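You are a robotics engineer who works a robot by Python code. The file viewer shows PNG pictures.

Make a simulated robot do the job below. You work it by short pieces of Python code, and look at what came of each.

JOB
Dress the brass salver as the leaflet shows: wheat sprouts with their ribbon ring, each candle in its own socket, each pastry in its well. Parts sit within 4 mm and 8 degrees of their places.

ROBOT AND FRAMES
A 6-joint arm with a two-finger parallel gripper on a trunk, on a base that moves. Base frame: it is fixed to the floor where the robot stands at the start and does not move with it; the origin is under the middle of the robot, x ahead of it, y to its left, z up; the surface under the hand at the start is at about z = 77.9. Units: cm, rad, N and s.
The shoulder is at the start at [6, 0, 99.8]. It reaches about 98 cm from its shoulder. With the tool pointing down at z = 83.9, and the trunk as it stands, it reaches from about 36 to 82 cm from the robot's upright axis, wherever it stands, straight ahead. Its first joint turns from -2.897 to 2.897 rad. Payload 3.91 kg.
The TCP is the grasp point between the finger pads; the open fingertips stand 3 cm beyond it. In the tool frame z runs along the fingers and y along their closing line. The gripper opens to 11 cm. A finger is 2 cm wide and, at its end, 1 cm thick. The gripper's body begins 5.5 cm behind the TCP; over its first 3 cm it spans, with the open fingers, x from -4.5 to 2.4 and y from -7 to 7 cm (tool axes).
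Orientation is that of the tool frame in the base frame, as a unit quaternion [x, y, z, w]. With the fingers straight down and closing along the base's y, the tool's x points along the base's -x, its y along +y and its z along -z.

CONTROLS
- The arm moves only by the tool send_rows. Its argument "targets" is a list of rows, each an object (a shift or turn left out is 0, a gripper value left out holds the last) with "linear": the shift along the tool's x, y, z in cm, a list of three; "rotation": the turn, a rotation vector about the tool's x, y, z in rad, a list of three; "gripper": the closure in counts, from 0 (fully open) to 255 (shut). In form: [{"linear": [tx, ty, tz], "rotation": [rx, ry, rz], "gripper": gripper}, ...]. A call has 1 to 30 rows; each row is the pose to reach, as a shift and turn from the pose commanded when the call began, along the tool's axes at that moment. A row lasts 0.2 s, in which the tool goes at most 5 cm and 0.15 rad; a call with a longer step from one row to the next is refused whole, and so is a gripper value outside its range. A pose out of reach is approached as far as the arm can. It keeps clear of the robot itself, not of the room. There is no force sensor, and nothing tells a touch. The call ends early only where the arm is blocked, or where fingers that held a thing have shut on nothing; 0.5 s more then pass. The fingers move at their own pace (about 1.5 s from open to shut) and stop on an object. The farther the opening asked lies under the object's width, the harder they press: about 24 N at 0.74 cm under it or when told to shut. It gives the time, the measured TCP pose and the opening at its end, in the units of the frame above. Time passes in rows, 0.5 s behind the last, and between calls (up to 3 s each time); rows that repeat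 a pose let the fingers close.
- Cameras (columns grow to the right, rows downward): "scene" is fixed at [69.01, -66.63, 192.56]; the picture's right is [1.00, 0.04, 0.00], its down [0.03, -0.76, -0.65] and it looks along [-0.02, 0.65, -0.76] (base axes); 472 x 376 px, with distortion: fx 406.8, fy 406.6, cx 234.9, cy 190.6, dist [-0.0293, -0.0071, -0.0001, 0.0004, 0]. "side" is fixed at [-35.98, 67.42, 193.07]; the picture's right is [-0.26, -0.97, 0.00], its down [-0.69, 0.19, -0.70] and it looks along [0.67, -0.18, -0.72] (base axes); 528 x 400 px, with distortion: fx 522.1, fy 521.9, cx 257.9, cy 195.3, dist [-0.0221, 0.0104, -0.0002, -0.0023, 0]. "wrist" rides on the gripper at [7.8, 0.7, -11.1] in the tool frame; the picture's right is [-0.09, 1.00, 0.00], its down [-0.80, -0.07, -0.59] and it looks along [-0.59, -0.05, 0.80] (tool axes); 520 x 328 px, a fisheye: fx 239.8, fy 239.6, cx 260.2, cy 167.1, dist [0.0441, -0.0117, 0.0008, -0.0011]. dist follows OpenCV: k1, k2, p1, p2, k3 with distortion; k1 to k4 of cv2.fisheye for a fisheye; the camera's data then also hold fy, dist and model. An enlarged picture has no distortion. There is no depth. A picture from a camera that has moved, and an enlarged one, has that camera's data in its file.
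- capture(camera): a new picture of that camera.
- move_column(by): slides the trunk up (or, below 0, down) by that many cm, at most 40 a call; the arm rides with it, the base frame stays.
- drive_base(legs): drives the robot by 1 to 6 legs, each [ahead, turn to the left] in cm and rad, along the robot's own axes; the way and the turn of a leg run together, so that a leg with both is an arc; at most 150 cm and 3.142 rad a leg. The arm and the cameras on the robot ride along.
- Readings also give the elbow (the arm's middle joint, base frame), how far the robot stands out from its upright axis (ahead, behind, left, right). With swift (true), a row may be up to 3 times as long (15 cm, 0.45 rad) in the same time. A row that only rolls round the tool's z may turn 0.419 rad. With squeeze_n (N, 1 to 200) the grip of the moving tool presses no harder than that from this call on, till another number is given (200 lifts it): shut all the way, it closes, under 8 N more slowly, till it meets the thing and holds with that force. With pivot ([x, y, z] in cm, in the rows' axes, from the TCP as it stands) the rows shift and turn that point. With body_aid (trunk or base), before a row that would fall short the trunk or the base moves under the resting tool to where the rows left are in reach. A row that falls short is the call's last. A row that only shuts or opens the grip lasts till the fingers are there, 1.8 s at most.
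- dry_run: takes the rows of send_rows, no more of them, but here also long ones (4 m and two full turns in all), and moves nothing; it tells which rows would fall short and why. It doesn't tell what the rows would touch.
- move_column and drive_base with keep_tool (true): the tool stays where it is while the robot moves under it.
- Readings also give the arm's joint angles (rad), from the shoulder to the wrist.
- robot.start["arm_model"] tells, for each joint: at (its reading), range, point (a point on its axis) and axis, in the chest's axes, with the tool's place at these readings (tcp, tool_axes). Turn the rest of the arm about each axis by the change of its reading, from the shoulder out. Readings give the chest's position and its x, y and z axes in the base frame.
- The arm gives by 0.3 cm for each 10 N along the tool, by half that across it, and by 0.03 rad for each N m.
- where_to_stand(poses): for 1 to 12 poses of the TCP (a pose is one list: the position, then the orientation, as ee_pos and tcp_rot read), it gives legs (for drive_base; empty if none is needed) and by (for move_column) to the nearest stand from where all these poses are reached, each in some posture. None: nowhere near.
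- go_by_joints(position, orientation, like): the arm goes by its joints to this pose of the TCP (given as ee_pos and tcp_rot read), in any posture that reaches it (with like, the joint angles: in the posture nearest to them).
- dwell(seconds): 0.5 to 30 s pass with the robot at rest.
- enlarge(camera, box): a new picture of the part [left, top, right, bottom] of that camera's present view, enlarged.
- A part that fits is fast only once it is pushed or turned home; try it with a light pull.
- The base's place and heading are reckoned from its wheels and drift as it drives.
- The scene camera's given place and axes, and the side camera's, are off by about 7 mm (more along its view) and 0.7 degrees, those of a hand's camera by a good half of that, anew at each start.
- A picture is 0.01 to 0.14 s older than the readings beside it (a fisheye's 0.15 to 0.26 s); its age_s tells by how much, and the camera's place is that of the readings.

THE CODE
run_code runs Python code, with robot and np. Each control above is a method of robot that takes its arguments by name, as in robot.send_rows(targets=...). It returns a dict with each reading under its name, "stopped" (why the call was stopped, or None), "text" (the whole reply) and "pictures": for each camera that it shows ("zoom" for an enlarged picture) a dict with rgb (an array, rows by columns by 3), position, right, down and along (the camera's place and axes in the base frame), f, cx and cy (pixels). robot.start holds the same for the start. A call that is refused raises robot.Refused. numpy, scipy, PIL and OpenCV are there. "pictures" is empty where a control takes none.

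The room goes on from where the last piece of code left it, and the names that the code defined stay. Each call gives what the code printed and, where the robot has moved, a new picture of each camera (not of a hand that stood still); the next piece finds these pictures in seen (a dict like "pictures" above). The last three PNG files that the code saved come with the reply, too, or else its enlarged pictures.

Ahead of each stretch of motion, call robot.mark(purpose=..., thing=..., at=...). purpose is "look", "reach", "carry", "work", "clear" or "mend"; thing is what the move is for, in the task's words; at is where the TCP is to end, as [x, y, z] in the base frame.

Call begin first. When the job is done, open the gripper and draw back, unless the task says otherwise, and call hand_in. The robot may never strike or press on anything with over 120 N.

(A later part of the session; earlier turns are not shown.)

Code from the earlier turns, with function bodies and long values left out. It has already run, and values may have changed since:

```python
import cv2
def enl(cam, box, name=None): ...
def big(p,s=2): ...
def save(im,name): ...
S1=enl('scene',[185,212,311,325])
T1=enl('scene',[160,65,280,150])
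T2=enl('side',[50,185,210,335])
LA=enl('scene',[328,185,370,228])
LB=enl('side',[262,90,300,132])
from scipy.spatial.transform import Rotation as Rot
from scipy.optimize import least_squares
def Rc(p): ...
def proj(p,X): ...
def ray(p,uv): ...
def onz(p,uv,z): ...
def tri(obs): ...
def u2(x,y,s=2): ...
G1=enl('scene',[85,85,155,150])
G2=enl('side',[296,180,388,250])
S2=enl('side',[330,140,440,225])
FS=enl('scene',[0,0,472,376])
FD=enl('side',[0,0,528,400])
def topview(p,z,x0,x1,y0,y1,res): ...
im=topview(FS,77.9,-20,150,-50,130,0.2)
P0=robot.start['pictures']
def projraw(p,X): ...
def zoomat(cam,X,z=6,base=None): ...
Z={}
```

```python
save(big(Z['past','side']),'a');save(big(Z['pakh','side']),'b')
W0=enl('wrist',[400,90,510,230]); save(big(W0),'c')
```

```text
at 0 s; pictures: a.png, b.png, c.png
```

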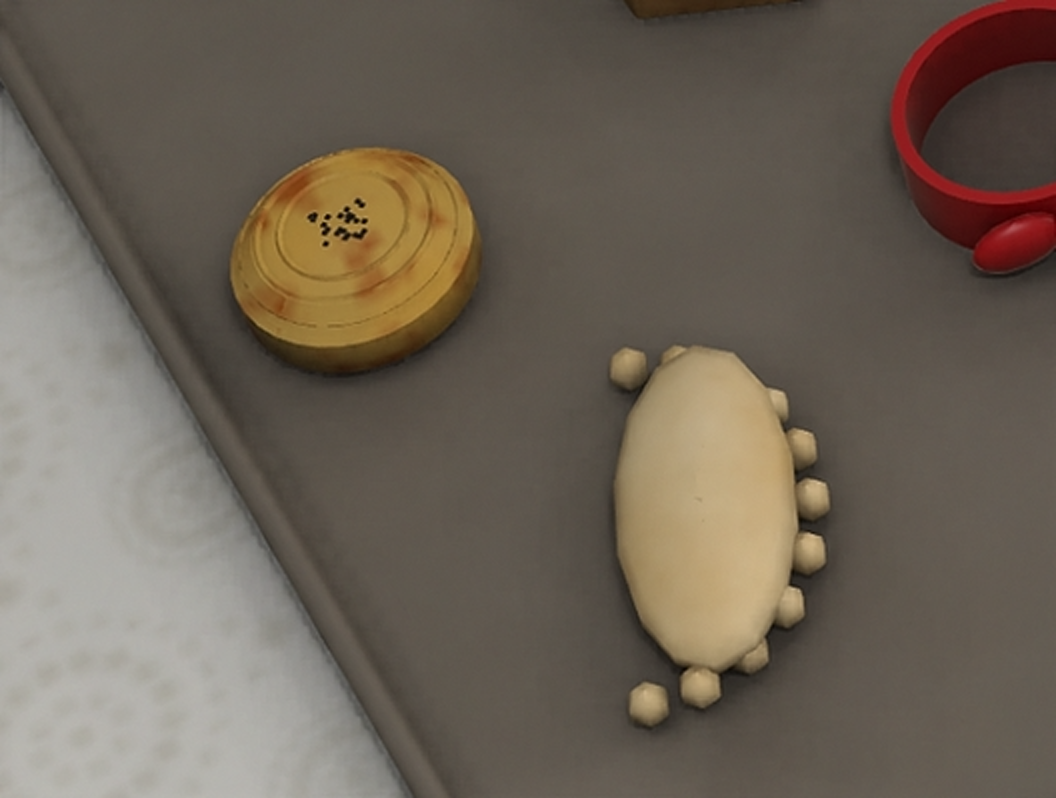

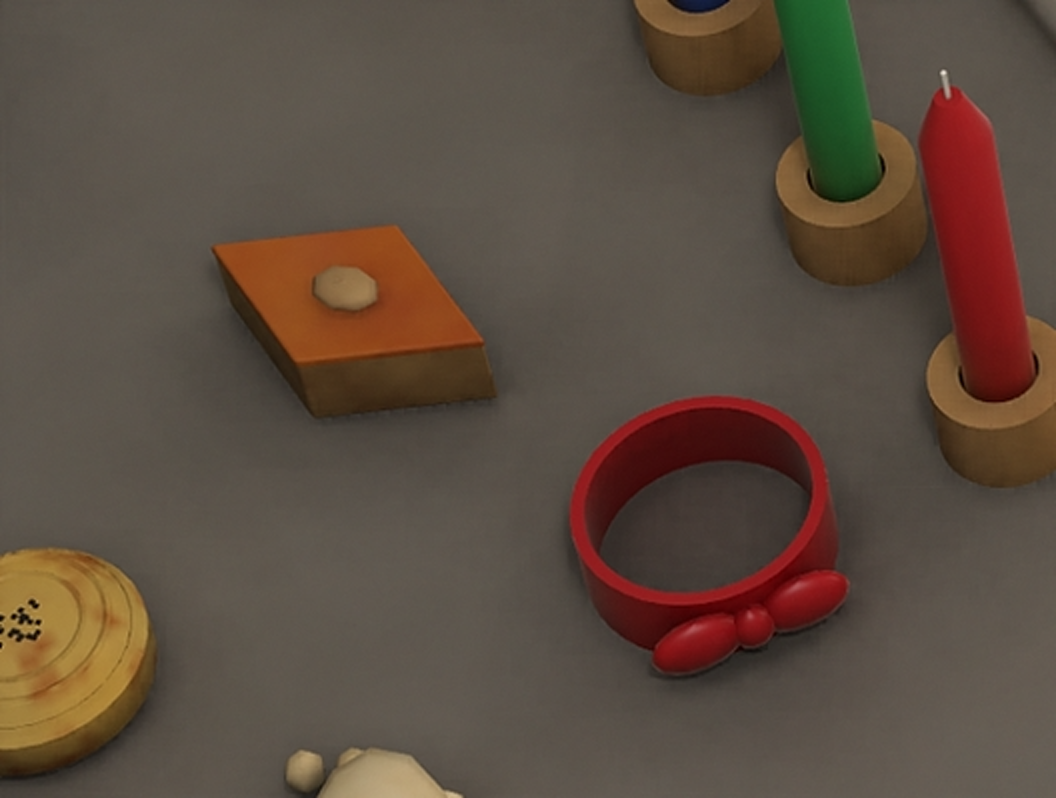

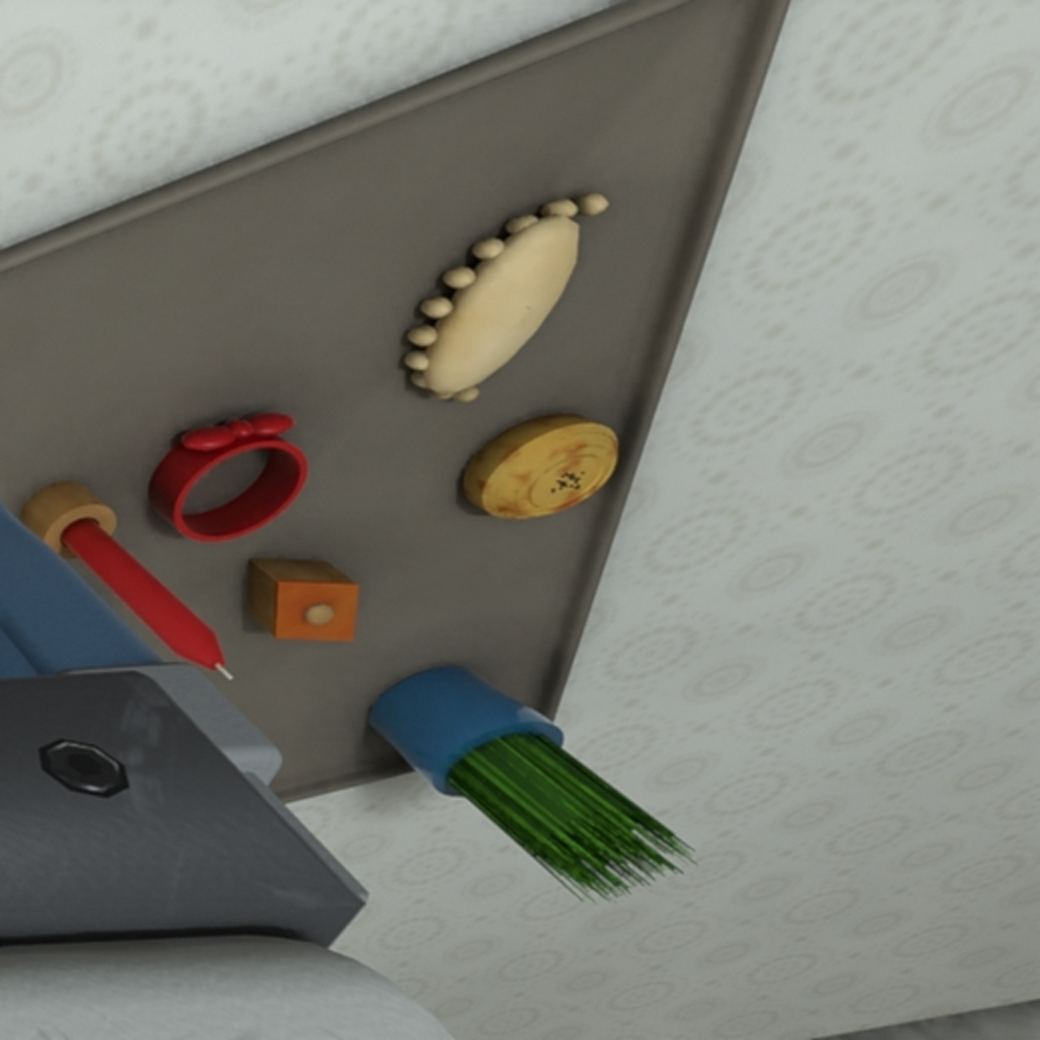

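```python
WL=enl('wrist',[110,110,210,210]); WR=enl('wrist',[330,100,430,200])
save(np.hstack([WL['rgb'],WR['rgb']]),'a'); print(WL['rgb'].shape)
save(big(Z['wells','scene']),'b'); save(big(Z['socks','scene']),'c')
print({k:(v if k!='rgb' else v.shape) for k,v in WL.items()})
```

```text
(520, 520, 3)
{'position': array([ 20.42,  33.01, 121.47]), 'right': array([0.088, 0.996, 0.001]), 'down': array([ 0.801, -0.072,  0.594]), 'along': array([ 0.591, -0.051, -0.805]), 'f': 1016.7, 'cx': 735.7, 'cy': 295.6, 'age_s': 0.155, 'rgb': (520, 520, 3)}
at 0 s; pictures: a.png, b.png, c.png
```

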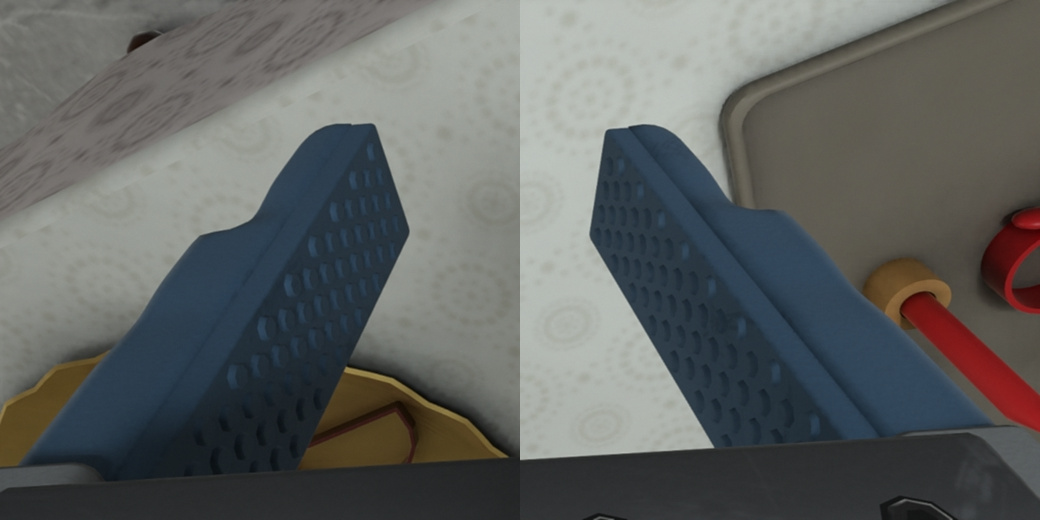

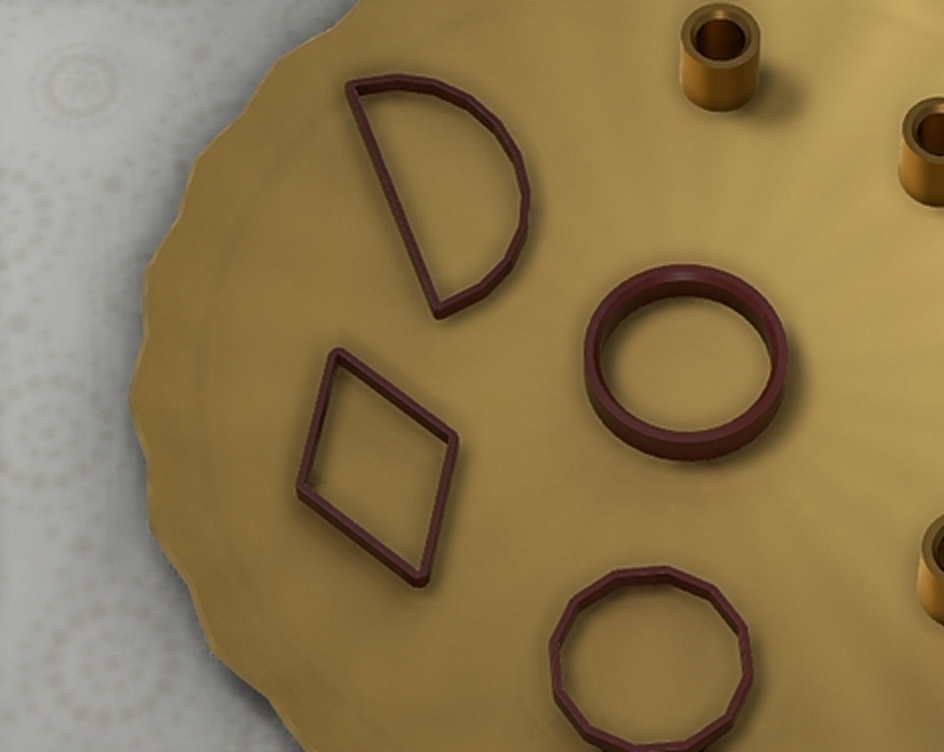

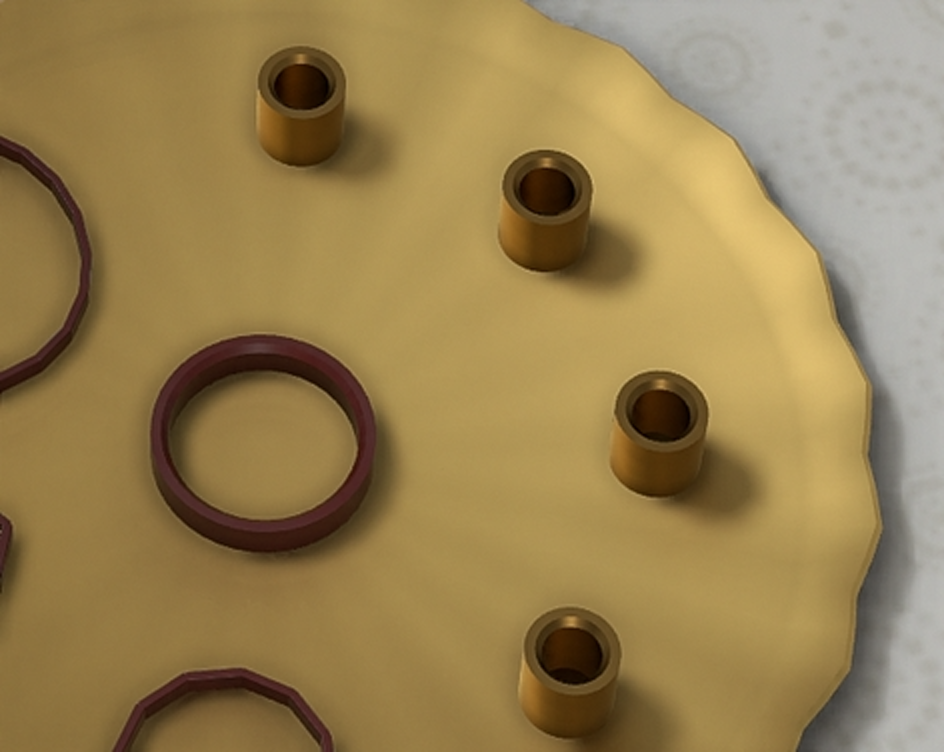

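```python
ST={}
def addstate(i,r,stand): ST[i]=dict(pos=np.array(r['ee_pos'],float),R=Rot.from_quat(r['tcp_rot']).as_matrix(),op=r['opening'],stand=stand)
addstate(0,robot.start,0)
def tag(p,cam,st): p['cam']=cam;p['st']=st;return p
for (n,c),p in Z.items(): tag(p,c,0)
for p in (S1,T1,G1,FS): tag(p,'scene',0)
for p in (S2,T2,G2,FD): tag(p,'side',0)
for p in (W0,WL,WR): tag(p,'wrist',0)
OBS=[]
def ob(p,d,s=2,sig=0.6):
    for n,uv in d.items(): OBS.append((p,u2(*uv,s=s),n,sig))
ob(Z['past','scene'],dict(b0=(218,322),b3=(252,375),b4=(281,385),b5=(315,389),b6=(350,387),b7=(383,381),b10=(437,332),pf=(795,299),pn=(671,390),pr=(777,369),pnb=(674,432),wr=(521,343),gog=(557,212)))
ob(Z['past','side'],dict(b0=(648,704),b3=(786,607),b4=(807,553),b5=(811,499),b6=(798,448),b7=(772,407),b10=(627,368),gog=(341,220)))
ob(W0,dict(b0=(593,204),b3=(487,248),b4=(459,277),b5=(435,307),b6=(422,335),b7=(416,360),b10=(466,394),pf=(354,640),pr=(276,638),pn=(277,581),pl=(358,584),pnb=(250,559),wr=(230,678)),sig=1.0)
ob(Z['pot','scene'],dict(pf=(338,478),pn=(212,570),pr=(319,547),wr=(62,521),wg=(259,481),wb=(451,440),wy=(642,402)))
ob(Z['pakh','side'],dict(pf=(212,247),pr=(398,226),pn=(484,343),pl=(297,361),pnb=(496,396),wr=(943,71)))
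ob(T2,dict(wg=(696,192),wb=(629,108),wy=(567,32)))
ob(Z['wells','scene'],dict(d1=(338,353),d2=(454,436),d3=(421,576),d4=(301,486),c2=(440,309)))
ob(S2,dict(d1=(582,565),d2=(613,464),d3=(760,451),d4=(734,552),c2=(490,509)))
# tool points: ('f', x, side) = inner tip corner of a finger
ob(G1,{('f',0,1):(554,378)}); ob(G2,{('f',-1,-1):(734,546),('f',1,-1):(777,617),('f',1,1):(215,744)},sig=1)
ob(WL,{('f',1,-1):(374,123),('f',-1,-1):(410,232)},s=1,sig=1.5); ob(WR,{('f',1,1):(86,129),('f',-1,1):(69,237)},s=1,sig=1.5)
CAMS=['scene','side','wrist']; COR={c:np.zeros(6) for c in CAMS}; SC={}; ODO={0:np.zeros(3)}; PT={}; REF=0
LEVEL=[(['pf','pr','pn','pl'],.03),(['b0','b3','b4','b5','b6','b7','b10'],.03),(['wr','wg','wb','wy'],.04),(['d1','d2','d3','d4','c2'],.03)]
FG=np.array([1.0,3.0,0.0])
def stT(i,sc=None,odo=None):
    s=ST[i]; sc=(SC if sc is None else sc).get(i,np.zeros(6)); o=(ODO if odo is None else odo).get(s['stand'],np.zeros(3))
    A=Rot.from_rotvec(sc[3:]).as_matrix(); b=s['pos']+sc[:3]-A@s['pos']
    B=Rot.from_rotvec([0,0,o[2]]).as_matrix()
    return B@A,B@b+[o[0],o[1],0]
def cp(p,cor=None,T=None):
    c=(cor or COR)[p['cam']]; R=Rc(p); pos=p['position']+c[:3]@R; R=Rot.from_rotvec(c[3:]).as_matrix()@R
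    if p['cam']=='wrist':
        A,b=T[p['st']] if T else stT(p['st']); pos=A@pos+b; R=R@A.T
    q=dict(p); q['position']=pos; q['right'],q['down'],q['along']=R; return q
def toolpt(n,st,fg): return np.array([n[1]*fg[0],n[2]*(ST[st]['op']/2+fg[2]),fg[1]])
EXTRA=[]
SIGP,SIGR=0.07,0.002
def BA(verbose=True):
    global FG
    names=sorted({o[2] for o in OBS if isinstance(o[2],str)}); sts=sorted({o[0]['st'] for o in OBS}); stands=[s for s in ODO if s!=REF]
    for n in names:
        if n not in PT: PT[n]=tri([(cp(o[0]),o[1]) for o in OBS if o[2]==n])[0]
    x0=np.concatenate([COR[c] for c in CAMS]+[FG]+[SC.get(i,np.zeros(6)) for i in sts]+[ODO[s] for s in stands]+[PT[n] for n in names])
    def un(x):
        cor={c:x[6*i:6*i+6] for i,c in enumerate(CAMS)};fg=x[18:21];k=21
        sc={s:x[k+6*i:k+6*i+6] for i,s in enumerate(sts)};k+=6*len(sts)
        odo={s:x[k+3*i:k+3*i+3] for i,s in enumerate(stands)};k+=3*len(stands)
        return cor,fg,sc,odo,{n:x[k+3*i:k+3*i+3] for i,n in enumerate(names)}
    def res(x):
        cor,fg,sc,odo,pt=un(x); T={s:stT(s,sc,odo) for s in sts}; cache={}; r=[]
        for p,uv,n,sig in OBS:
            if id(p) not in cache: q=cp(p,cor,T); cache[id(p)]=(q['position'],Rc(q))
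            pos,R=cache[id(p)]
            if isinstance(n,str) and not n.startswith('T_'): X=pt[n]
            else:
                s=ST[p['st']];A,b=T[p['st']]; X=A@(s['pos']+s['R']@(pt[n] if isinstance(n,str) else toolpt(n,p['st'],fg)))+b
            q=R@(X-pos); r+= [(p['f']*q[0]/q[2]+p['cx']-uv[0])/sig,(p['f']*q[1]/q[2]+p['cy']-uv[1])/sig]
        for c in CAMS: r+=list(cor[c]/(np.array([.5,.5,1.0,.009,.009,.009])*(.55 if c=='wrist' else 1)))
        r+=list((fg-[1,3,0])/[.06,.1,.06])
        for s in sts: r+=list(sc[s]/np.array([SIGP]*3+[SIGR]*3))
        for s in stands: r+=list(odo[s]/[3,3,.05])
        for g,sg in LEVEL:
            z=np.array([pt[n][2] for n in g if n in pt]); r+=list((z-z.mean())/sg)
        for f in EXTRA: r+=list(f(pt))
        return np.array(r)
    sol=least_squares(res,x0,x_scale='jac',loss='soft_l1',f_scale=2.5,max_nfev=25)
    cor,FG,sc,odo,pt=un(sol.x); COR.update(cor);SC.update(sc);ODO.update(odo);PT.update(pt)
    r=sol.fun[:2*len(OBS)].reshape(-1,2)
    cov=np.linalg.pinv(sol.jac.T@sol.jac); sd=un(np.sqrt(np.diag(cov)))
    if verbose:
        print('rms',np.sqrt((r**2).mean())); print(COR,FG,ODO)
        for o,e in zip(OBS,r):
            if np.abs(e).max()>2.2: print('out',o[0]['cam'],o[0]['st'],o[2],e)
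    return sd
sd=BA()
for n in PT: print(n,PT[n],sd[4][n])
```

```text
rms 0.48116038378959597
{'scene': array([-0.326,  0.014, -0.39 , -0.004,  0.007, -0.001]), 'side': array([ 0.211,  0.277,  0.46 , -0.002, -0.   , -0.006]), 'wrist': array([-0.284,  0.059,  0.762, -0.   ,  0.002,  0.003])} [0.968 2.979 0.068] {0: array([0., 0., 0.])}
b0 [37.382 81.755 79.093] [0.169 0.303 0.273]
b10 [45.787 81.443 79.079] [0.193 0.305 0.273]
b3 [38.988 78.752 79.03 ] [0.168 0.287 0.272]
b4 [40.163 78.191 79.041] [0.17  0.285 0.271]
b5 [41.472 77.965 79.038] [0.174 0.284 0.271]
b6 [42.796 78.096 79.05 ] [0.178 0.286 0.271]
b7 [43.994 78.519 79.039] [0.182 0.289 0.271]
c2 [61.566  1.757 79.013] [0.222 0.209 0.262]
d1 [58.394 -0.001 79.026] [0.21  0.212 0.261]
d2 [62.302 -2.935 79.047] [0.229 0.226 0.264]
d3 [61.551 -7.849 79.048] [0.231 0.244 0.265]
d4 [57.579 -4.896 79.053] [0.212 0.229 0.262]
gog [50.017 86.851 80.818] [0.215 0.335 0.277]
pf [59.423 82.011 80.535] [0.239 0.315 0.268]
pl [55.664 80.437 80.527] [0.224 0.304 0.267]
pn [55.058 76.363 80.524] [0.214 0.282 0.264]
pnb [55.097 76.429 78.543] [0.217 0.286 0.274]
pr [58.929 77.88  80.508] [0.231 0.294 0.265]
wb [64.104 70.285 91.044] [0.234 0.254 0.209]
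wg [57.606 67.818 91.029] [0.203 0.234 0.206]
wr [51.087 65.407 91.034] [0.172 0.212 0.2  ]
wy [70.635 72.706 91.009] [0.267 0.275 0.211]
at 0 s; pictures: none, as the robot has not moved
```

```python
from scipy.ndimage import map_coordinates, gaussian_filter
def circ(c,r,a0=0,a1=360,n=48):
    a=np.radians(np.linspace(a0,a1,n)); return np.c_[c[0]+r*np.cos(a),c[1]+r*np.sin(a),np.full(n,c[2])]
def overlay(p,curves,s=2,col=(0,255,255),crop=None,dots=True):
    q=cp(p); im=big(p,s).copy()
    for C in curves:
        uv=(proj(q,C)+.5)*s-.5
        if dots:
            for a in uv: cv2.circle(im,tuple(np.round(a*16).astype(int)),16,col,-1,cv2.LINE_AA,4)
        else: cv2.polylines(im,[np.round(uv*16).astype(np.int32)],False,col,1,cv2.LINE_AA,4)
    if crop is not None:
        c=(proj(q,crop[0])[0]+.5)*s; im=cv2.getRectSubPix(im,(crop[1],crop[2]),(float(int(c[0]))+.5,float(int(c[1]))+.5))
    return im
def az(p,c): d=cp(p)['position']-c; return np.degrees(np.arctan2(d[1],d[0]))
def snap(p,C,w):
    if 'sm' not in p: p['sm']=gaussian_filter(p['rgb'].astype(float),(.7,.7,0))
    uv=proj(cp(p),C); t=np.gradient(uv,axis=0); t/=np.linalg.norm(t,axis=1)[:,None]; nn=np.c_[-t[:,1],t[:,0]]
    d=np.arange(-w-.5,w+.51,.25); 
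    pr=0
    for k in (-1,0,1):
        P=uv[:,None]+d[None,:,None]*nn[:,None]+k*t[:,None]
        pr=pr+np.stack([map_coordinates(p['sm'][...,c],[P[...,1],P[...,0]],order=1,mode='nearest') for c in range(3)],-1)/3
    g=np.linalg.norm(pr[:,4:]-pr[:,:-4],axis=2); dd=d[2:-2]; k=g.argmax(1); gm=g.max(1)
    ok=(k>0)&(k<len(dd)-1)&(gm>3)
    return uv+dd[k][:,None]*nn,nn,ok*np.minimum(gm/12,1)
def fit(model,x0,ws=(4,2.5,1.5),prior=None):
    x=np.array(x0,float)
    for w in ws:
        M=model(x); S=[snap(p,C,w) for p,C in M]; Q=[cp(p) for p,C in M]
        def r(x): 
            e=[((proj(q,C)-s[0])*s[1]).sum(1)*s[2] for (p,C),s,q in zip(model(x),S,Q)]
            if prior is not None: e.append(np.atleast_1d(prior(x)))
            return np.concatenate(e)
        sol=least_squares(r,x,loss='cauchy',f_scale=.5); x=sol.x
    return x,np.median(np.abs(sol.fun))
def tric(obs,s=2): return tri([(cp(p),u2(*uv,s=s)) for p,uv in obs])
c,e=tric([(Z['pot','scene'],(528,287)),(Z['pot','side'],(545,415))]); print(c,e)
def m_pot(x,pics=(Z['pot','scene'],Z['pot','side'])):
    M=[]
    for p in pics:
        a=az(p,c); M+=[(p,circ([x[0],x[1],x[2]],x[3],a-125,a+125)),(p,circ([x[0],x[1],x[4]],x[5],a-80,a+80))]
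    return M
xp,e=fit(m_pot,[c[0],c[1],c[2],2.9,78.54,2.7]); print('pot',xp,e)
ims=[overlay(p,[C for q,C in m_pot(xp) if q is p]+[circ([xp[0],xp[1],xp[2]],2.25),circ([xp[0],xp[1],90.5],2.25)],crop=([xp[0],xp[1],84],420,600)) for p in (Z['pot','scene'],Z['pot','side'])]
save(np.hstack(ims),'a')
c2,e=tric([(Z['past','scene'],(515,464)),(Z['pakh','side'],(699,501))]); print(c2,e)
def m_ring(x):
    p=Z['pakh','side'];q=Z['past','scene'];a=az(q,c2)
    return [(p,circ(x[:3],x[3])),(p,circ(x[:3],x[4])),(q,circ(x[:3],x[3],a+40,a+140)),(q,circ(x[:3],x[4],a+45,a+135)),(q,circ(x[:3],x[4],a-160,a-15)),(q,circ(x[:3],x[3],a-160,a-100)),(p,circ([x[0],x[1],x[5]],x[4],-60,60))]
xr,e=fit(m_ring,[*c2,2.7,2.45,78.54],ws=(2.5,2,1.5)); print('ring',xr,e)
save(np.hstack([overlay(p,[C for q,C in m_ring(xr) if q is p],s=3,crop=(xr[:3],500,500)) for p in (Z['past','scene'],Z['pakh','side'])]),'b')
q=cp(Z['socks','scene'])
for uv,l,r,b in [((302,82),258,346,166),((547,188),502,592,271),((661,411),615,708,496),((572,651),524,621,738)]:
    print(onz(q,u2(*uv),81), np.linalg.norm(onz(q,u2(l,uv[1]),81)-onz(q,u2(r,uv[1]),81)), onz(q,u2(uv[0]-3,b),78.5))
print('centre well',onz(q,u2(263,434),79.4),onz(q,u2(151,434),79.4),onz(q,u2(170,440),79.2),onz(q,u2(358,440),79.2))
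q=cp(Z['pakh','side'])
print('bow',onz(q,u2(653,664),79.6),onz(q,u2(848,581),79.6),onz(q,u2(754,626),79.6))
```

```text
[66.4   90.73  83.126] [np.float64(0.01468113668244625), np.float64(0.014681136682439639)]
pot [66.36  90.733 83.24   2.924 78.577  2.629] 0.21590394131516522
[49.636 72.303 80.252] [np.float64(0.02767293407599986), np.float64(0.027672934076013202)]
ring [49.677 72.319 80.328  2.64   2.476 78.35 ] 0.04937826981585359
[70.556 11.469 81.   ] 2.682282564232826 [70.544 10.085 78.5  ]
[77.926  7.876 81.   ] 2.6904150870641637 [77.971  6.559 78.5  ]
[81.022  0.333 81.   ] 2.6749439509045105 [81.097 -1.002 78.5  ]
[78.256 -7.387 81.   ] 2.6824480896794967 [78.313 -8.739 78.5  ]
centre well [69.602  0.112 79.4  ] [66.345 -0.004 79.4  ] [66.901 -0.066 79.2  ] [72.371  0.129 79.2  ]
bow [46.139 73.869 79.6  ] [47.16  69.498 79.6  ] [46.535 71.635 79.6  ]
at 0 s; pictures: a.png, b.png
```

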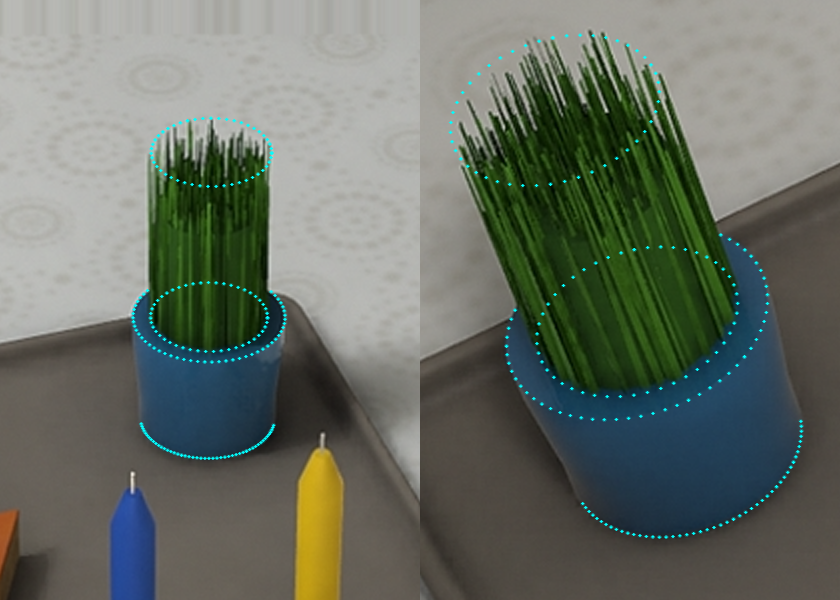

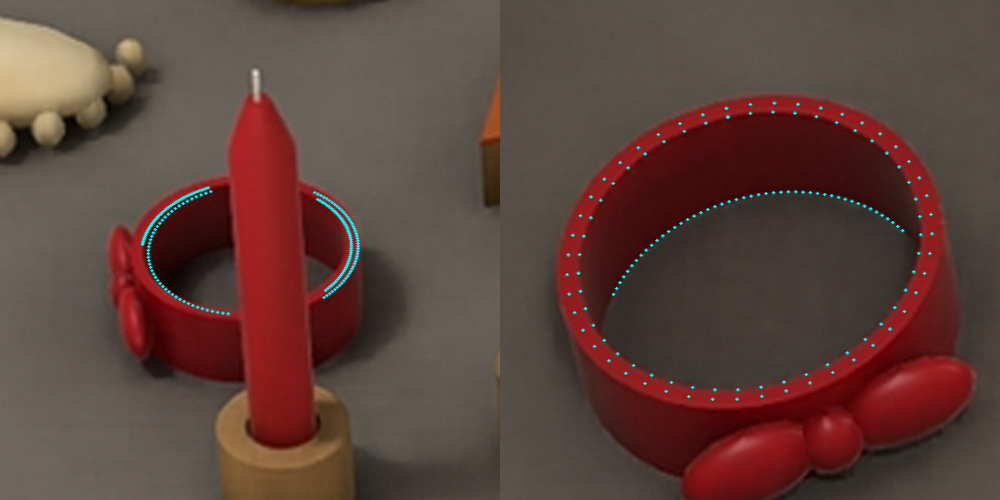

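```python
qs,qd=cp(FS),cp(FD)
print('chest',[onz(qs,u2(*uv),83) for uv in [(180,397),(193,410),(165,560),(145,573)]],[onz(qd,u2(*uv),83) for uv in [(800,643),(783,690)]])
print('edge',[onz(qs,u2(*uv),77.9) for uv in [(272,270),(310,425),(390,745)]],[onz(qd,u2(*uv),77.9) for uv in [(365,783),(700,560),(1020,347)]])
q=cp(G1); s0=ST[0]
def onplane(q,uv,n,d):
    r=ray(q,uv); return q['position']+r*(d-q['position']@n)/(r@n)
def totool(X,s): return s['R'].T@(X-s['pos'])
q2=cp(G2)
for nme,uv in [('rail corner +y bottom',(283,487)),('rail top',(290,405)),('rail -y',(868,362)),('white top',(295,315))]:
    print(nme,totool(onplane(q2,u2(*uv),np.array([1,0,0]),s0['pos'][0]-2.4),s0))
for nme,uv in [('box low',(594,283)),('box top',(572,172)),('box far',(613,212))]:
    print(nme,totool(onplane(q,u2(*uv),np.array([1,0,0]),s0['pos'][0]+4.5),s0))
for nme,uv in [('cam',(52,88)),('cam',(0,42)),('cam',(110,42))]:
    print(nme,totool(onplane(q,u2(*uv),np.array([0,1,0]),s0['pos'][1]-0.7),s0))
# leaflet -> salver homography
SOCK=dict(blue=[70.556,11.469],red=[77.926,7.876],yellow=[81.022,0.333],green=[78.256,-7.387])
qw=cp(Z['wells','scene']); rw=onz(qw,u2(651,657),79.04); c1=onz(qw,u2(350,85),79.04); print('round well',rw,'c1',c1)
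dst=np.array(list(SOCK.values())+[rw[:2],np.mean([PT[k] for k in('d1','d2','d3','d4')],0)[:2],c1[:2],PT['c2'][:2]])
for L,src,nm in [(LA,[(408,221),(513,219),(596,299),(612,422),(519,522),(381,491),(276,316),(366,406)],'a'),(LB,[(387,398),(418,274),(501,216),(594,253),(641,400),(581,547),(418,600),(515,531)],'b')]:
    H,_=cv2.findHomography(np.array([u2(*a) for a in src]),dst)
    M=np.array([[30,0,-55*30],[0,-30,15*30],[0,0,1]])@H
    im=cv2.warpPerspective(L['rgb'],M,(900,900),flags=cv2.INTER_CUBIC); save(np.clip(im*1.6,0,255).astype(np.uint8),nm)
```

```text
chest [array([12.479, 22.415, 83.   ]), array([15.612, 19.533, 83.   ]), array([19.158, -9.738, 83.   ]), array([ 16.762, -12.   ,  83.   ])] [array([17.393, 17.452, 83.   ]), array([12.334, 22.11 , 83.   ])]
edge [array([19.939, 62.727, 77.9  ]), array([35.42 , 20.815, 77.9  ]), array([ 55.769, -33.692,  77.9  ])] [array([16.755, 70.657, 77.9  ]), array([34.876, 22.342, 77.9  ]), array([ 59.55 , -43.456,  77.9  ])]
rail corner +y bottom [ 2.4    5.549 -5.72 ]
rail top [ 2.4    5.611 -7.833]
rail -y [ 2.4   -5.318 -5.722]
white top [  2.4     5.725 -10.095]
box low [-4.5   -1.54  -6.066]
box top [-4.5   -1.131 -9.316]
box far [-4.5    1.155 -6.32 ]
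cam [  8.661  -0.677 -11.295]
cam [  9.599  -0.675 -12.674]
cam [  6.747  -0.675 -12.736]
round well [ 68.739 -10.291  79.04 ] c1 [58.026 10.349 79.04 ]
at 0 s; pictures: a.png, b.png
```

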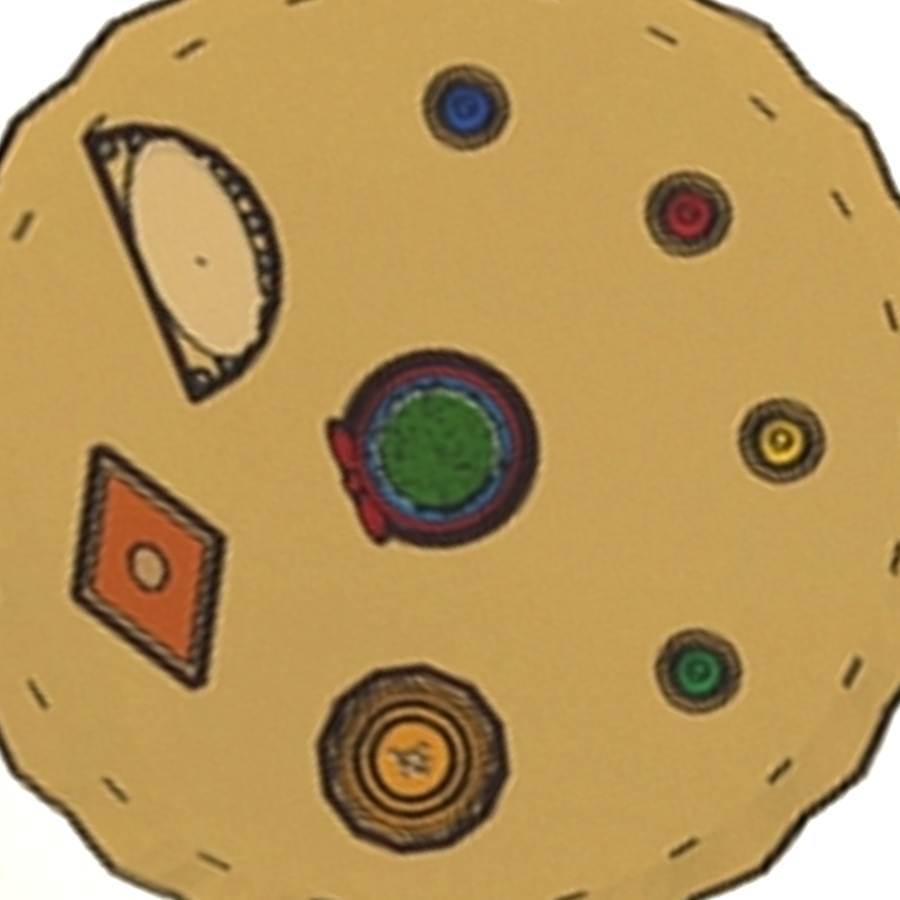

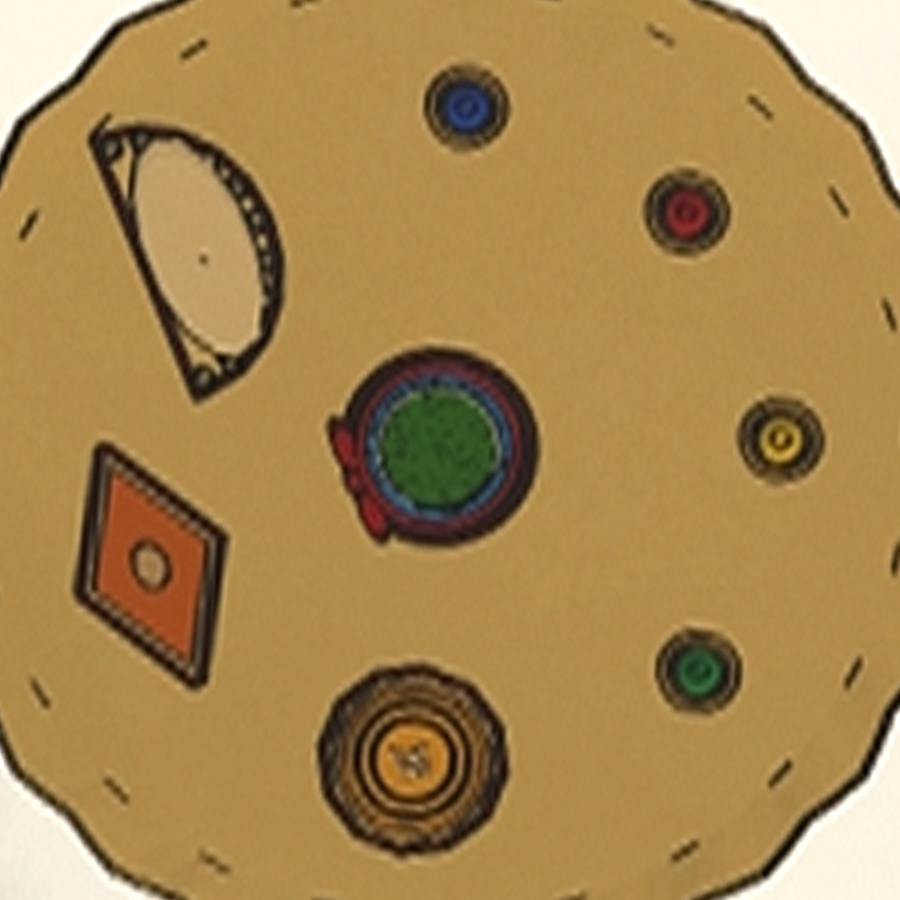

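```python
nT=np.array([np.cos(np.radians(20.4)),np.sin(np.radians(20.4)),0])
print('hem',onplane(qd,u2(700,655),nT,40),onplane(qd,u2(870,510),nT,40),'leg',onz(qd,u2(882,585),0))
print('base top',onplane(qs,u2(303,600),np.array([1,0,0]),26))
def RT(a,t):
    a,t=np.radians([a,t]); z=np.array([np.sin(t)*np.cos(a),np.sin(t)*np.sin(a),-np.cos(t)]); y=np.array([-np.sin(a),np.cos(a),0]); return np.c_[np.cross(y,z),y,z]
def AT(R):
    a=np.arctan2(-R[0,1],R[1,1]); return np.degrees([a,np.arctan2(R[0,2]*np.cos(a)+R[1,2]*np.sin(a),-R[2,2]),np.arcsin(R[2,1])])
AM=robot.start['arm_model']; JI=[0,1,3,4,5,6]
def FK(q):
    R=np.eye(3);t=np.zeros(3)
    for j in JI:
        A=Rot.from_rotvec(np.array(AM['axis'][j])*(q[j]-AM['at'][j])).as_matrix(); p=np.array(AM['point'][j]); t=t+R@(p-A@p); R=R@A
    return R@AM['tcp']+t,R@np.array(AM['tool_axes']).T
def IK(P,R,q0,ch):
    Pc=ch[1].T@(P-ch[0]);Rr=ch[1].T@R
    def f(x):
        q=np.zeros(7);q[JI]=x;p,r=FK(q);return np.r_[p-Pc,30*Rot.from_matrix(r@Rr.T).as_rotvec()]
    s=least_squares(f,np.array(q0)[JI],method='lm');q=np.zeros(7);q[JI]=s.x;return q,np.abs(s.fun).max()
from scipy.ndimage import gaussian_filter1d
def path(W,v=3.6,w=0.11,blend=3.0,acc=3,vend=None):
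    """W: rows [x,y,z,az,tilt(,grip)]; rounded corners, eased speed; gives a list of such rows"""
    W=np.array(W,float); d=np.diff(W,axis=0)
    L=np.maximum(np.linalg.norm(d[:,:3],axis=1),np.radians(np.hypot(d[:,3],d[:,4]))*v/w)+1e-6
    s=np.r_[0,np.cumsum(L)]; ss=np.linspace(0,s[-1],600); D=np.stack([np.interp(ss,s,W[:,k]) for k in range(W.shape[1])],1)
    if len(W)>2 and blend>0:
        D=gaussian_filter1d(np.vstack([2*D[0]-D[:0:-1],D,2*D[-1]-D[-2::-1]]),min(blend/(ss[1]),140),axis=0)[599:1199]
    d=np.diff(D,axis=0); c=np.r_[0,np.cumsum(np.maximum(np.linalg.norm(d[:,:3],axis=1)/v,np.radians(np.hypot(d[:,3],d[:,4]))/w)+1e-9)]
    for n in range(1,200):
        i=np.arange(n); sp=np.minimum(1,np.minimum((i+1)/(acc+.5),(n-i)/(acc+1.0)))
        if sp.sum()>=c[-1]: break
    u=np.cumsum(sp)/sp.sum()*c[-1]
    out=np.stack([np.interp(u,c,D[:,k]) for k in range(W.shape[1])],1); out[-1]=W[-1]; return out
LAST=robot.start
CMD=[np.array(LAST['ee_pos']),Rot.from_quat(LAST['tcp_rot']).as_matrix()]
def cur(): return np.r_[CMD[0],AT(CMD[1])[:2]]
def rows(P):
    out=[]
    for p in P:
        r=dict(linear=(CMD[1].T@(p[:3]-CMD[0])).tolist(),rotation=Rot.from_matrix(CMD[1].T@RT(p[3],p[4])).as_rotvec().tolist())
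        if len(p)>5: r['gripper']=int(round(p[5]))
        out.append(r)
    return out
def chest(r): return np.array(r['chest position']),np.array(r['chest axes']).T
def sim(P,q=None,ch=None,every=3):
    q=np.array(LAST['joint angles']) if q is None else q; ch=ch or chest(LAST); mx=0
    for i,p in enumerate(P):
        qn,e=IK(p[:3],RT(p[3],p[4]),q,ch); mx=max(mx,np.abs(qn-q).max() if i else 0); q=qn
        if i%every==0 or i==len(P)-1 or e>.05: print(i,np.round(p,1),np.round(q[JI],2),round(e,2))
    print('rows',len(P),'max joint step',round(mx,2)); return q
def report(r):
    R=Rot.from_quat(r['tcp_rot']).as_matrix()
    print('t',r['time'],'stopped',r['stopped'],'pos',r['ee_pos'],'err',np.array(r['ee_pos'])-CMD[0],'AT',AT(R),'open',r['opening'],'chest',r['chest position'],'q',r['joint angles'])
def go(P):
    global LAST
    P=np.atleast_2d(P)
    for k in range(0,len(P),30):
        Q=P[k:k+30]; r=robot.send_rows(targets=rows(Q)); LAST=r; CMD[0]=Q[-1][:3].copy();CMD[1]=RT(*Q[-1][3:5])
        if r['stopped']: print(r['text']); break
    report(r); return r
def G(op): return 255*(1-op/11)
P1=path([cur(),[46,60,104,52,20]]); q=sim(P1)
print(robot.dry_run(targets=rows(P1))['text'])
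h=np.radians(69); ch1=(np.array([21.5*np.cos(h),21.5*np.sin(h),100.64]),Rot.from_rotvec([0,0,h]).as_matrix())
q[0]=0.3
P2=path([P1[-1],[58,82,93,48,45],[65.5,89.8,84.4,48,45]]); q=sim(P2,q,ch1)
for a in (-22,10,22):
    P3=path([P2[-1],[65.5,89.8,101,48,45],[68.4,0,101,a,45],[68.4,0,84.4,a,45]]); sim(P3,q,ch1)
```

```text
hem [35.954 18.077 49.454] [ 48.493 -15.639  58.587] leg [ 66.076 -44.089   0.   ]
base top [26.    13.589 20.967]
0 [ 28.8  33.  110.    1.5   0.6] [-0.97  0.01  1.92 -0.01  1.21  0.95] 0.0
3 [ 33.   39.6 108.5  13.8   5.3] [-1.    0.17  1.76 -0.07  1.14  0.79] 0.0
6 [ 38.2  47.8 106.7  29.1  11.2] [-1.01  0.37  1.54 -0.11  1.06  0.55] 0.0
9 [ 43.4  55.9 104.9  44.4  17.1] [-1.    0.57  1.29 -0.08  0.99  0.26] 0.0
12 [ 46.  60. 104.  52.  20.] [-0.99  0.69  1.12 -0.03  0.98  0.1 ] 0.0
rows 13 max joint step 0.1
every row is in reach
0 [ 46.4  60.8 103.6  51.9  20.9] [ 0.46  0.15  1.96  0.09  0.67 -0.23] 0.0
3 [ 50.   67.3 100.3  50.7  28.3] [ 0.42  0.31  1.88  0.1   0.46 -0.18] 0.0
6 [54.4 75.5 96.3 49.2 37.6] [ 0.37  0.52  1.73  0.06  0.24 -0.07] 0.0
9 [59.1 83.  91.6 48.1 44.6] [ 0.34  0.75  1.5  -0.17  0.12  0.18] 0.0
12 [64.1 88.4 86.  48.  45. ] [ 0.34  1.    1.17 -0.09  0.19  0.11] 0.0
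14 [65.5 89.8 84.4 48.  45. ] [ 0.34  1.08  1.05 -0.07  0.23  0.08] 0.0
rows 15 max joint step 0.12
0 [65.5 89.8 85.4 48.  45. ] [ 0.34  1.07  1.05 -0.07  0.24  0.08] 0.0
3 [65.5 89.8 94.1 48.  45. ] [ 0.34  0.96  1.02 -0.04  0.38  0.05] 0.0
6 [ 65.7  84.  101.   43.5  45. ] [ 0.39  0.77  1.19 -0.11  0.4   0.14] 0.0
9 [ 66.   73.2 101.   35.1  45. ] [ 0.48  0.59  1.51 -0.3   0.27  0.37] 0.0
12 [ 66.4  62.5 101.   26.7  45. ] [ 0.6   0.45  1.75 -0.55  0.19  0.65] 0.0
15 [ 66.7  51.7 101.   18.3  45. ] [ 0.74  0.35  1.91 -0.79  0.14  0.89] 0.0
18 [ 67.1  40.9 101.    9.9  45. ] [ 0.92  0.28  2.02 -0.93  0.1   1.01] 0.0
21 [ 67.4  30.2 101.    1.5  45. ] [ 1.11  0.25  2.07 -0.83  0.07  0.87] 0.0
24 [ 67.8  19.4 101.   -6.9  45. ] [ 1.31  0.26  2.05 -0.23  0.05  0.24] 0.0
27 [ 68.1   8.6 101.  -15.3  45. ] [ 1.49  0.31  1.97  0.23  0.08 -0.24] 0.0
30 [ 68.4   0.1  97.  -21.9  45. ] [ 1.62  0.43  1.91  1.1   0.03 -1.13] 0.0
33 [ 68.4   0.   87.1 -22.   45. ] [ 1.63  0.61  1.95  9.29  0.21 -9.32] 0.0
35 [ 68.4   0.   84.4 -22.   45. ] [ 1.63  0.66  1.95  9.32  0.26 -9.35] 0.0
rows 36 max joint step 7.95
0 [65.5 89.8 85.4 48.  45. ] [ 0.34  1.07  1.05 -0.07  0.24  0.08] 0.0
3 [65.5 89.8 94.1 48.  45. ] [ 0.34  0.96  1.02 -0.04  0.38  0.05] 0.0
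6 [ 65.7  84.  101.   45.5  45. ] [ 0.39  0.77  1.19 -0.03  0.4   0.04] 0.0
9 [ 66.   73.2 101.   41.   45. ] [ 0.5   0.59  1.52  0.05  0.25 -0.06] 0.0
12 [ 66.4  62.5 101.   36.4  45. ] [ 0.64  0.45  1.75  0.33  0.17 -0.37] 0.0
15 [ 66.7  51.7 101.   31.9  45. ] [ 0.81  0.35  1.91  0.85  0.15 -0.97] 0.0
18 [ 67.1  40.9 101.   27.3  45. ] [ 1.01  0.29  2.01  1.18  0.22 -1.38] 0.0
21 [ 67.4  30.2 101.   22.8  45. ] [ 1.23  0.27  2.04  1.26  0.31 -1.55] 0.0
24 [ 67.8  19.4 101.   18.2  45. ] [ 1.44  0.29  2.    1.22  0.41 -1.61] 0.0
27 [ 68.1   8.6 101.   13.6  45. ] [ 1.64  0.36  1.89  1.15  0.5  -1.61] 0.0
30 [68.4  0.1 97.  10.1 45. ] [ 1.77  0.49  1.81  1.21  0.54 -1.73] 0.0
33 [68.4  0.  87.1 10.  45. ] [ 1.77  0.66  1.85  1.57  0.5  -2.15] 0.0
35 [68.4  0.  84.4 10.  45. ] [ 1.77  0.71  1.85  1.67  0.5  -2.26] 0.0
rows 36 max joint step 0.21
0 [65.5 89.8 85.4 48.  45. ] [ 0.34  1.07  1.05 -0.07  0.24  0.08] 0.0
3 [65.5 89.8 94.1 48.  45. ] [ 0.34  0.96  1.02 -0.04  0.38  0.05] 0.0
6 [ 65.7  84.  101.   46.3  45. ] [ 0.4   0.77  1.19  0.    0.4  -0.  ] 0.0
9 [ 66.   73.2 101.   43.2  45. ] [ 0.51  0.59  1.52  0.18  0.26 -0.22] 0.0
12 [ 66.4  62.5 101.   40.1  45. ] [ 0.66  0.45  1.74  0.6   0.2  -0.7 ] 0.0
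15 [ 66.7  51.7 101.   37.   45. ] [ 0.84  0.36  1.9   1.04  0.23 -1.22] 0.0
18 [ 67.1  40.9 101.   33.8  45. ] [ 1.05  0.3   1.99  1.21  0.32 -1.51] 0.0
21 [ 67.4  30.2 101.   30.7  45. ] [ 1.27  0.29  2.01  1.22  0.44 -1.64] 0.0
24 [ 67.8  19.4 101.   27.6  45. ] [ 1.48  0.32  1.95  1.17  0.56 -1.7 ] 0.0
27 [ 68.1   8.6 101.   24.5  45. ] [ 1.68  0.4   1.83  1.09  0.68 -1.71] 0.0
30 [68.4  0.1 97.  22.  45. ] [ 1.81  0.54  1.72  1.11  0.72 -1.8 ] 0.0
33 [68.4  0.  87.1 22.  45. ] [ 1.81  0.7   1.76  1.34  0.65 -2.1 ] 0.0
35 [68.4  0.  84.4 22.  45. ] [ 1.81  0.75  1.76  1.4   0.64 -2.18] 0.0
rows 36 max joint step 0.19
at 0 s; pictures: scene, wrist, side
```

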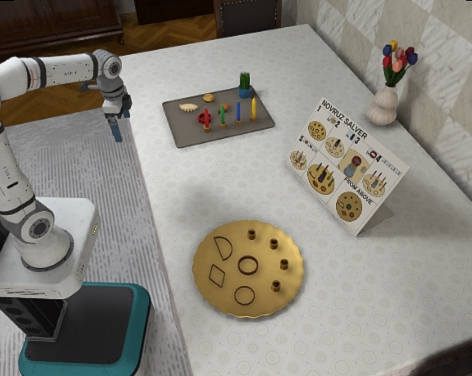

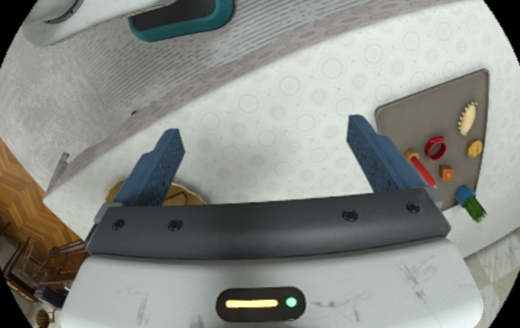

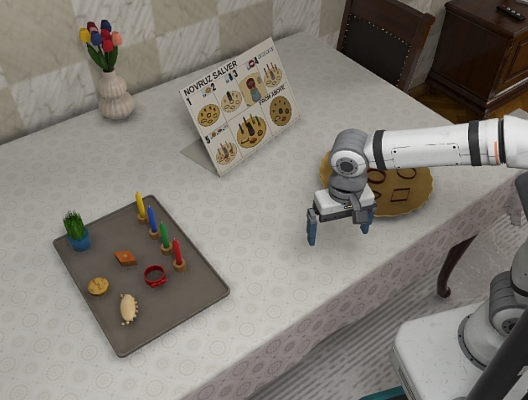

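```python
robot.mark(purpose='reach',thing='wheat sprouts',at=[65.5,89.8,84.6])
r=go(P1)
def snapstate(i,stand):
    w=robot.capture(camera='wrist'); addstate(i,w if 'ee_pos' in w else LAST,stand); p=tag(w['pictures']['wrist'],'wrist',i); ST[i]['w']=p
    print('cam in tool',ST[i]['R'].T@(p['position']-ST[i]['pos']), Rot.from_matrix((Rc(p)@ST[i]['R']).T@(Rc(P0['wrist'])@ST[0]['R'])).as_rotvec())
    return p
def zz(cam,X,i,z=6): return tag(zoomat(cam,X,z,ST[i]['w'] if cam=='wrist' else None),cam,i)
snapstate(1,0)
def tipc(i): return ST[i]['pos']+ST[i]['R']@[0,0,0]
g1=zz('scene',tipc(1),1); g2=zz('side',tipc(1),1,5.5)
def W(i,t): A,b=stT(i); return A@(ST[i]['pos']+ST[i]['R']@t)+b
def fing(i): return [np.array([W(i,toolpt(('f',x,s),i,FG))]) for x in(-1,1) for s in(-1,1)]
def pf(p):
    for x in(-1,1):
        for s in(-1,1): print(p['cam'],(x,s),np.round((proj(cp(p),W(p['st'],toolpt(('f',x,s),p['st'],FG)))[0]+.5)*2-.5,1))
pf(g1);pf(g2)
save(big(g1),'a');save(big(g2),'b')
```

```text
t 3.7 stopped None pos [46.02, 60.06, 103.96] err [ 0.02  0.06 -0.04] AT [52.008 19.786 -0.169] open 10.99 chest [0.0, -0.02, 100.64] q [-0.991, 0.691, 0.0, 1.136, -0.037, 0.967, 0.099]
cam in tool [  7.848   0.749 -11.115] [-0.002 -0.003  0.002]
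scene (-1, -1) [697.2 510.9]
scene (-1, 1) [442.6 377. ]
scene (1, -1) [658.3 556. ]
scene (1, 1) [404.2 420.3]
side (-1, -1) [562.3 279.5]
side (-1, 1) [316.5 641.3]
side (1, -1) [639.1 323. ]
side (1, 1) [397.9 687.5]
at 4 s; pictures: scene, wrist, side, a.png, b.png
```

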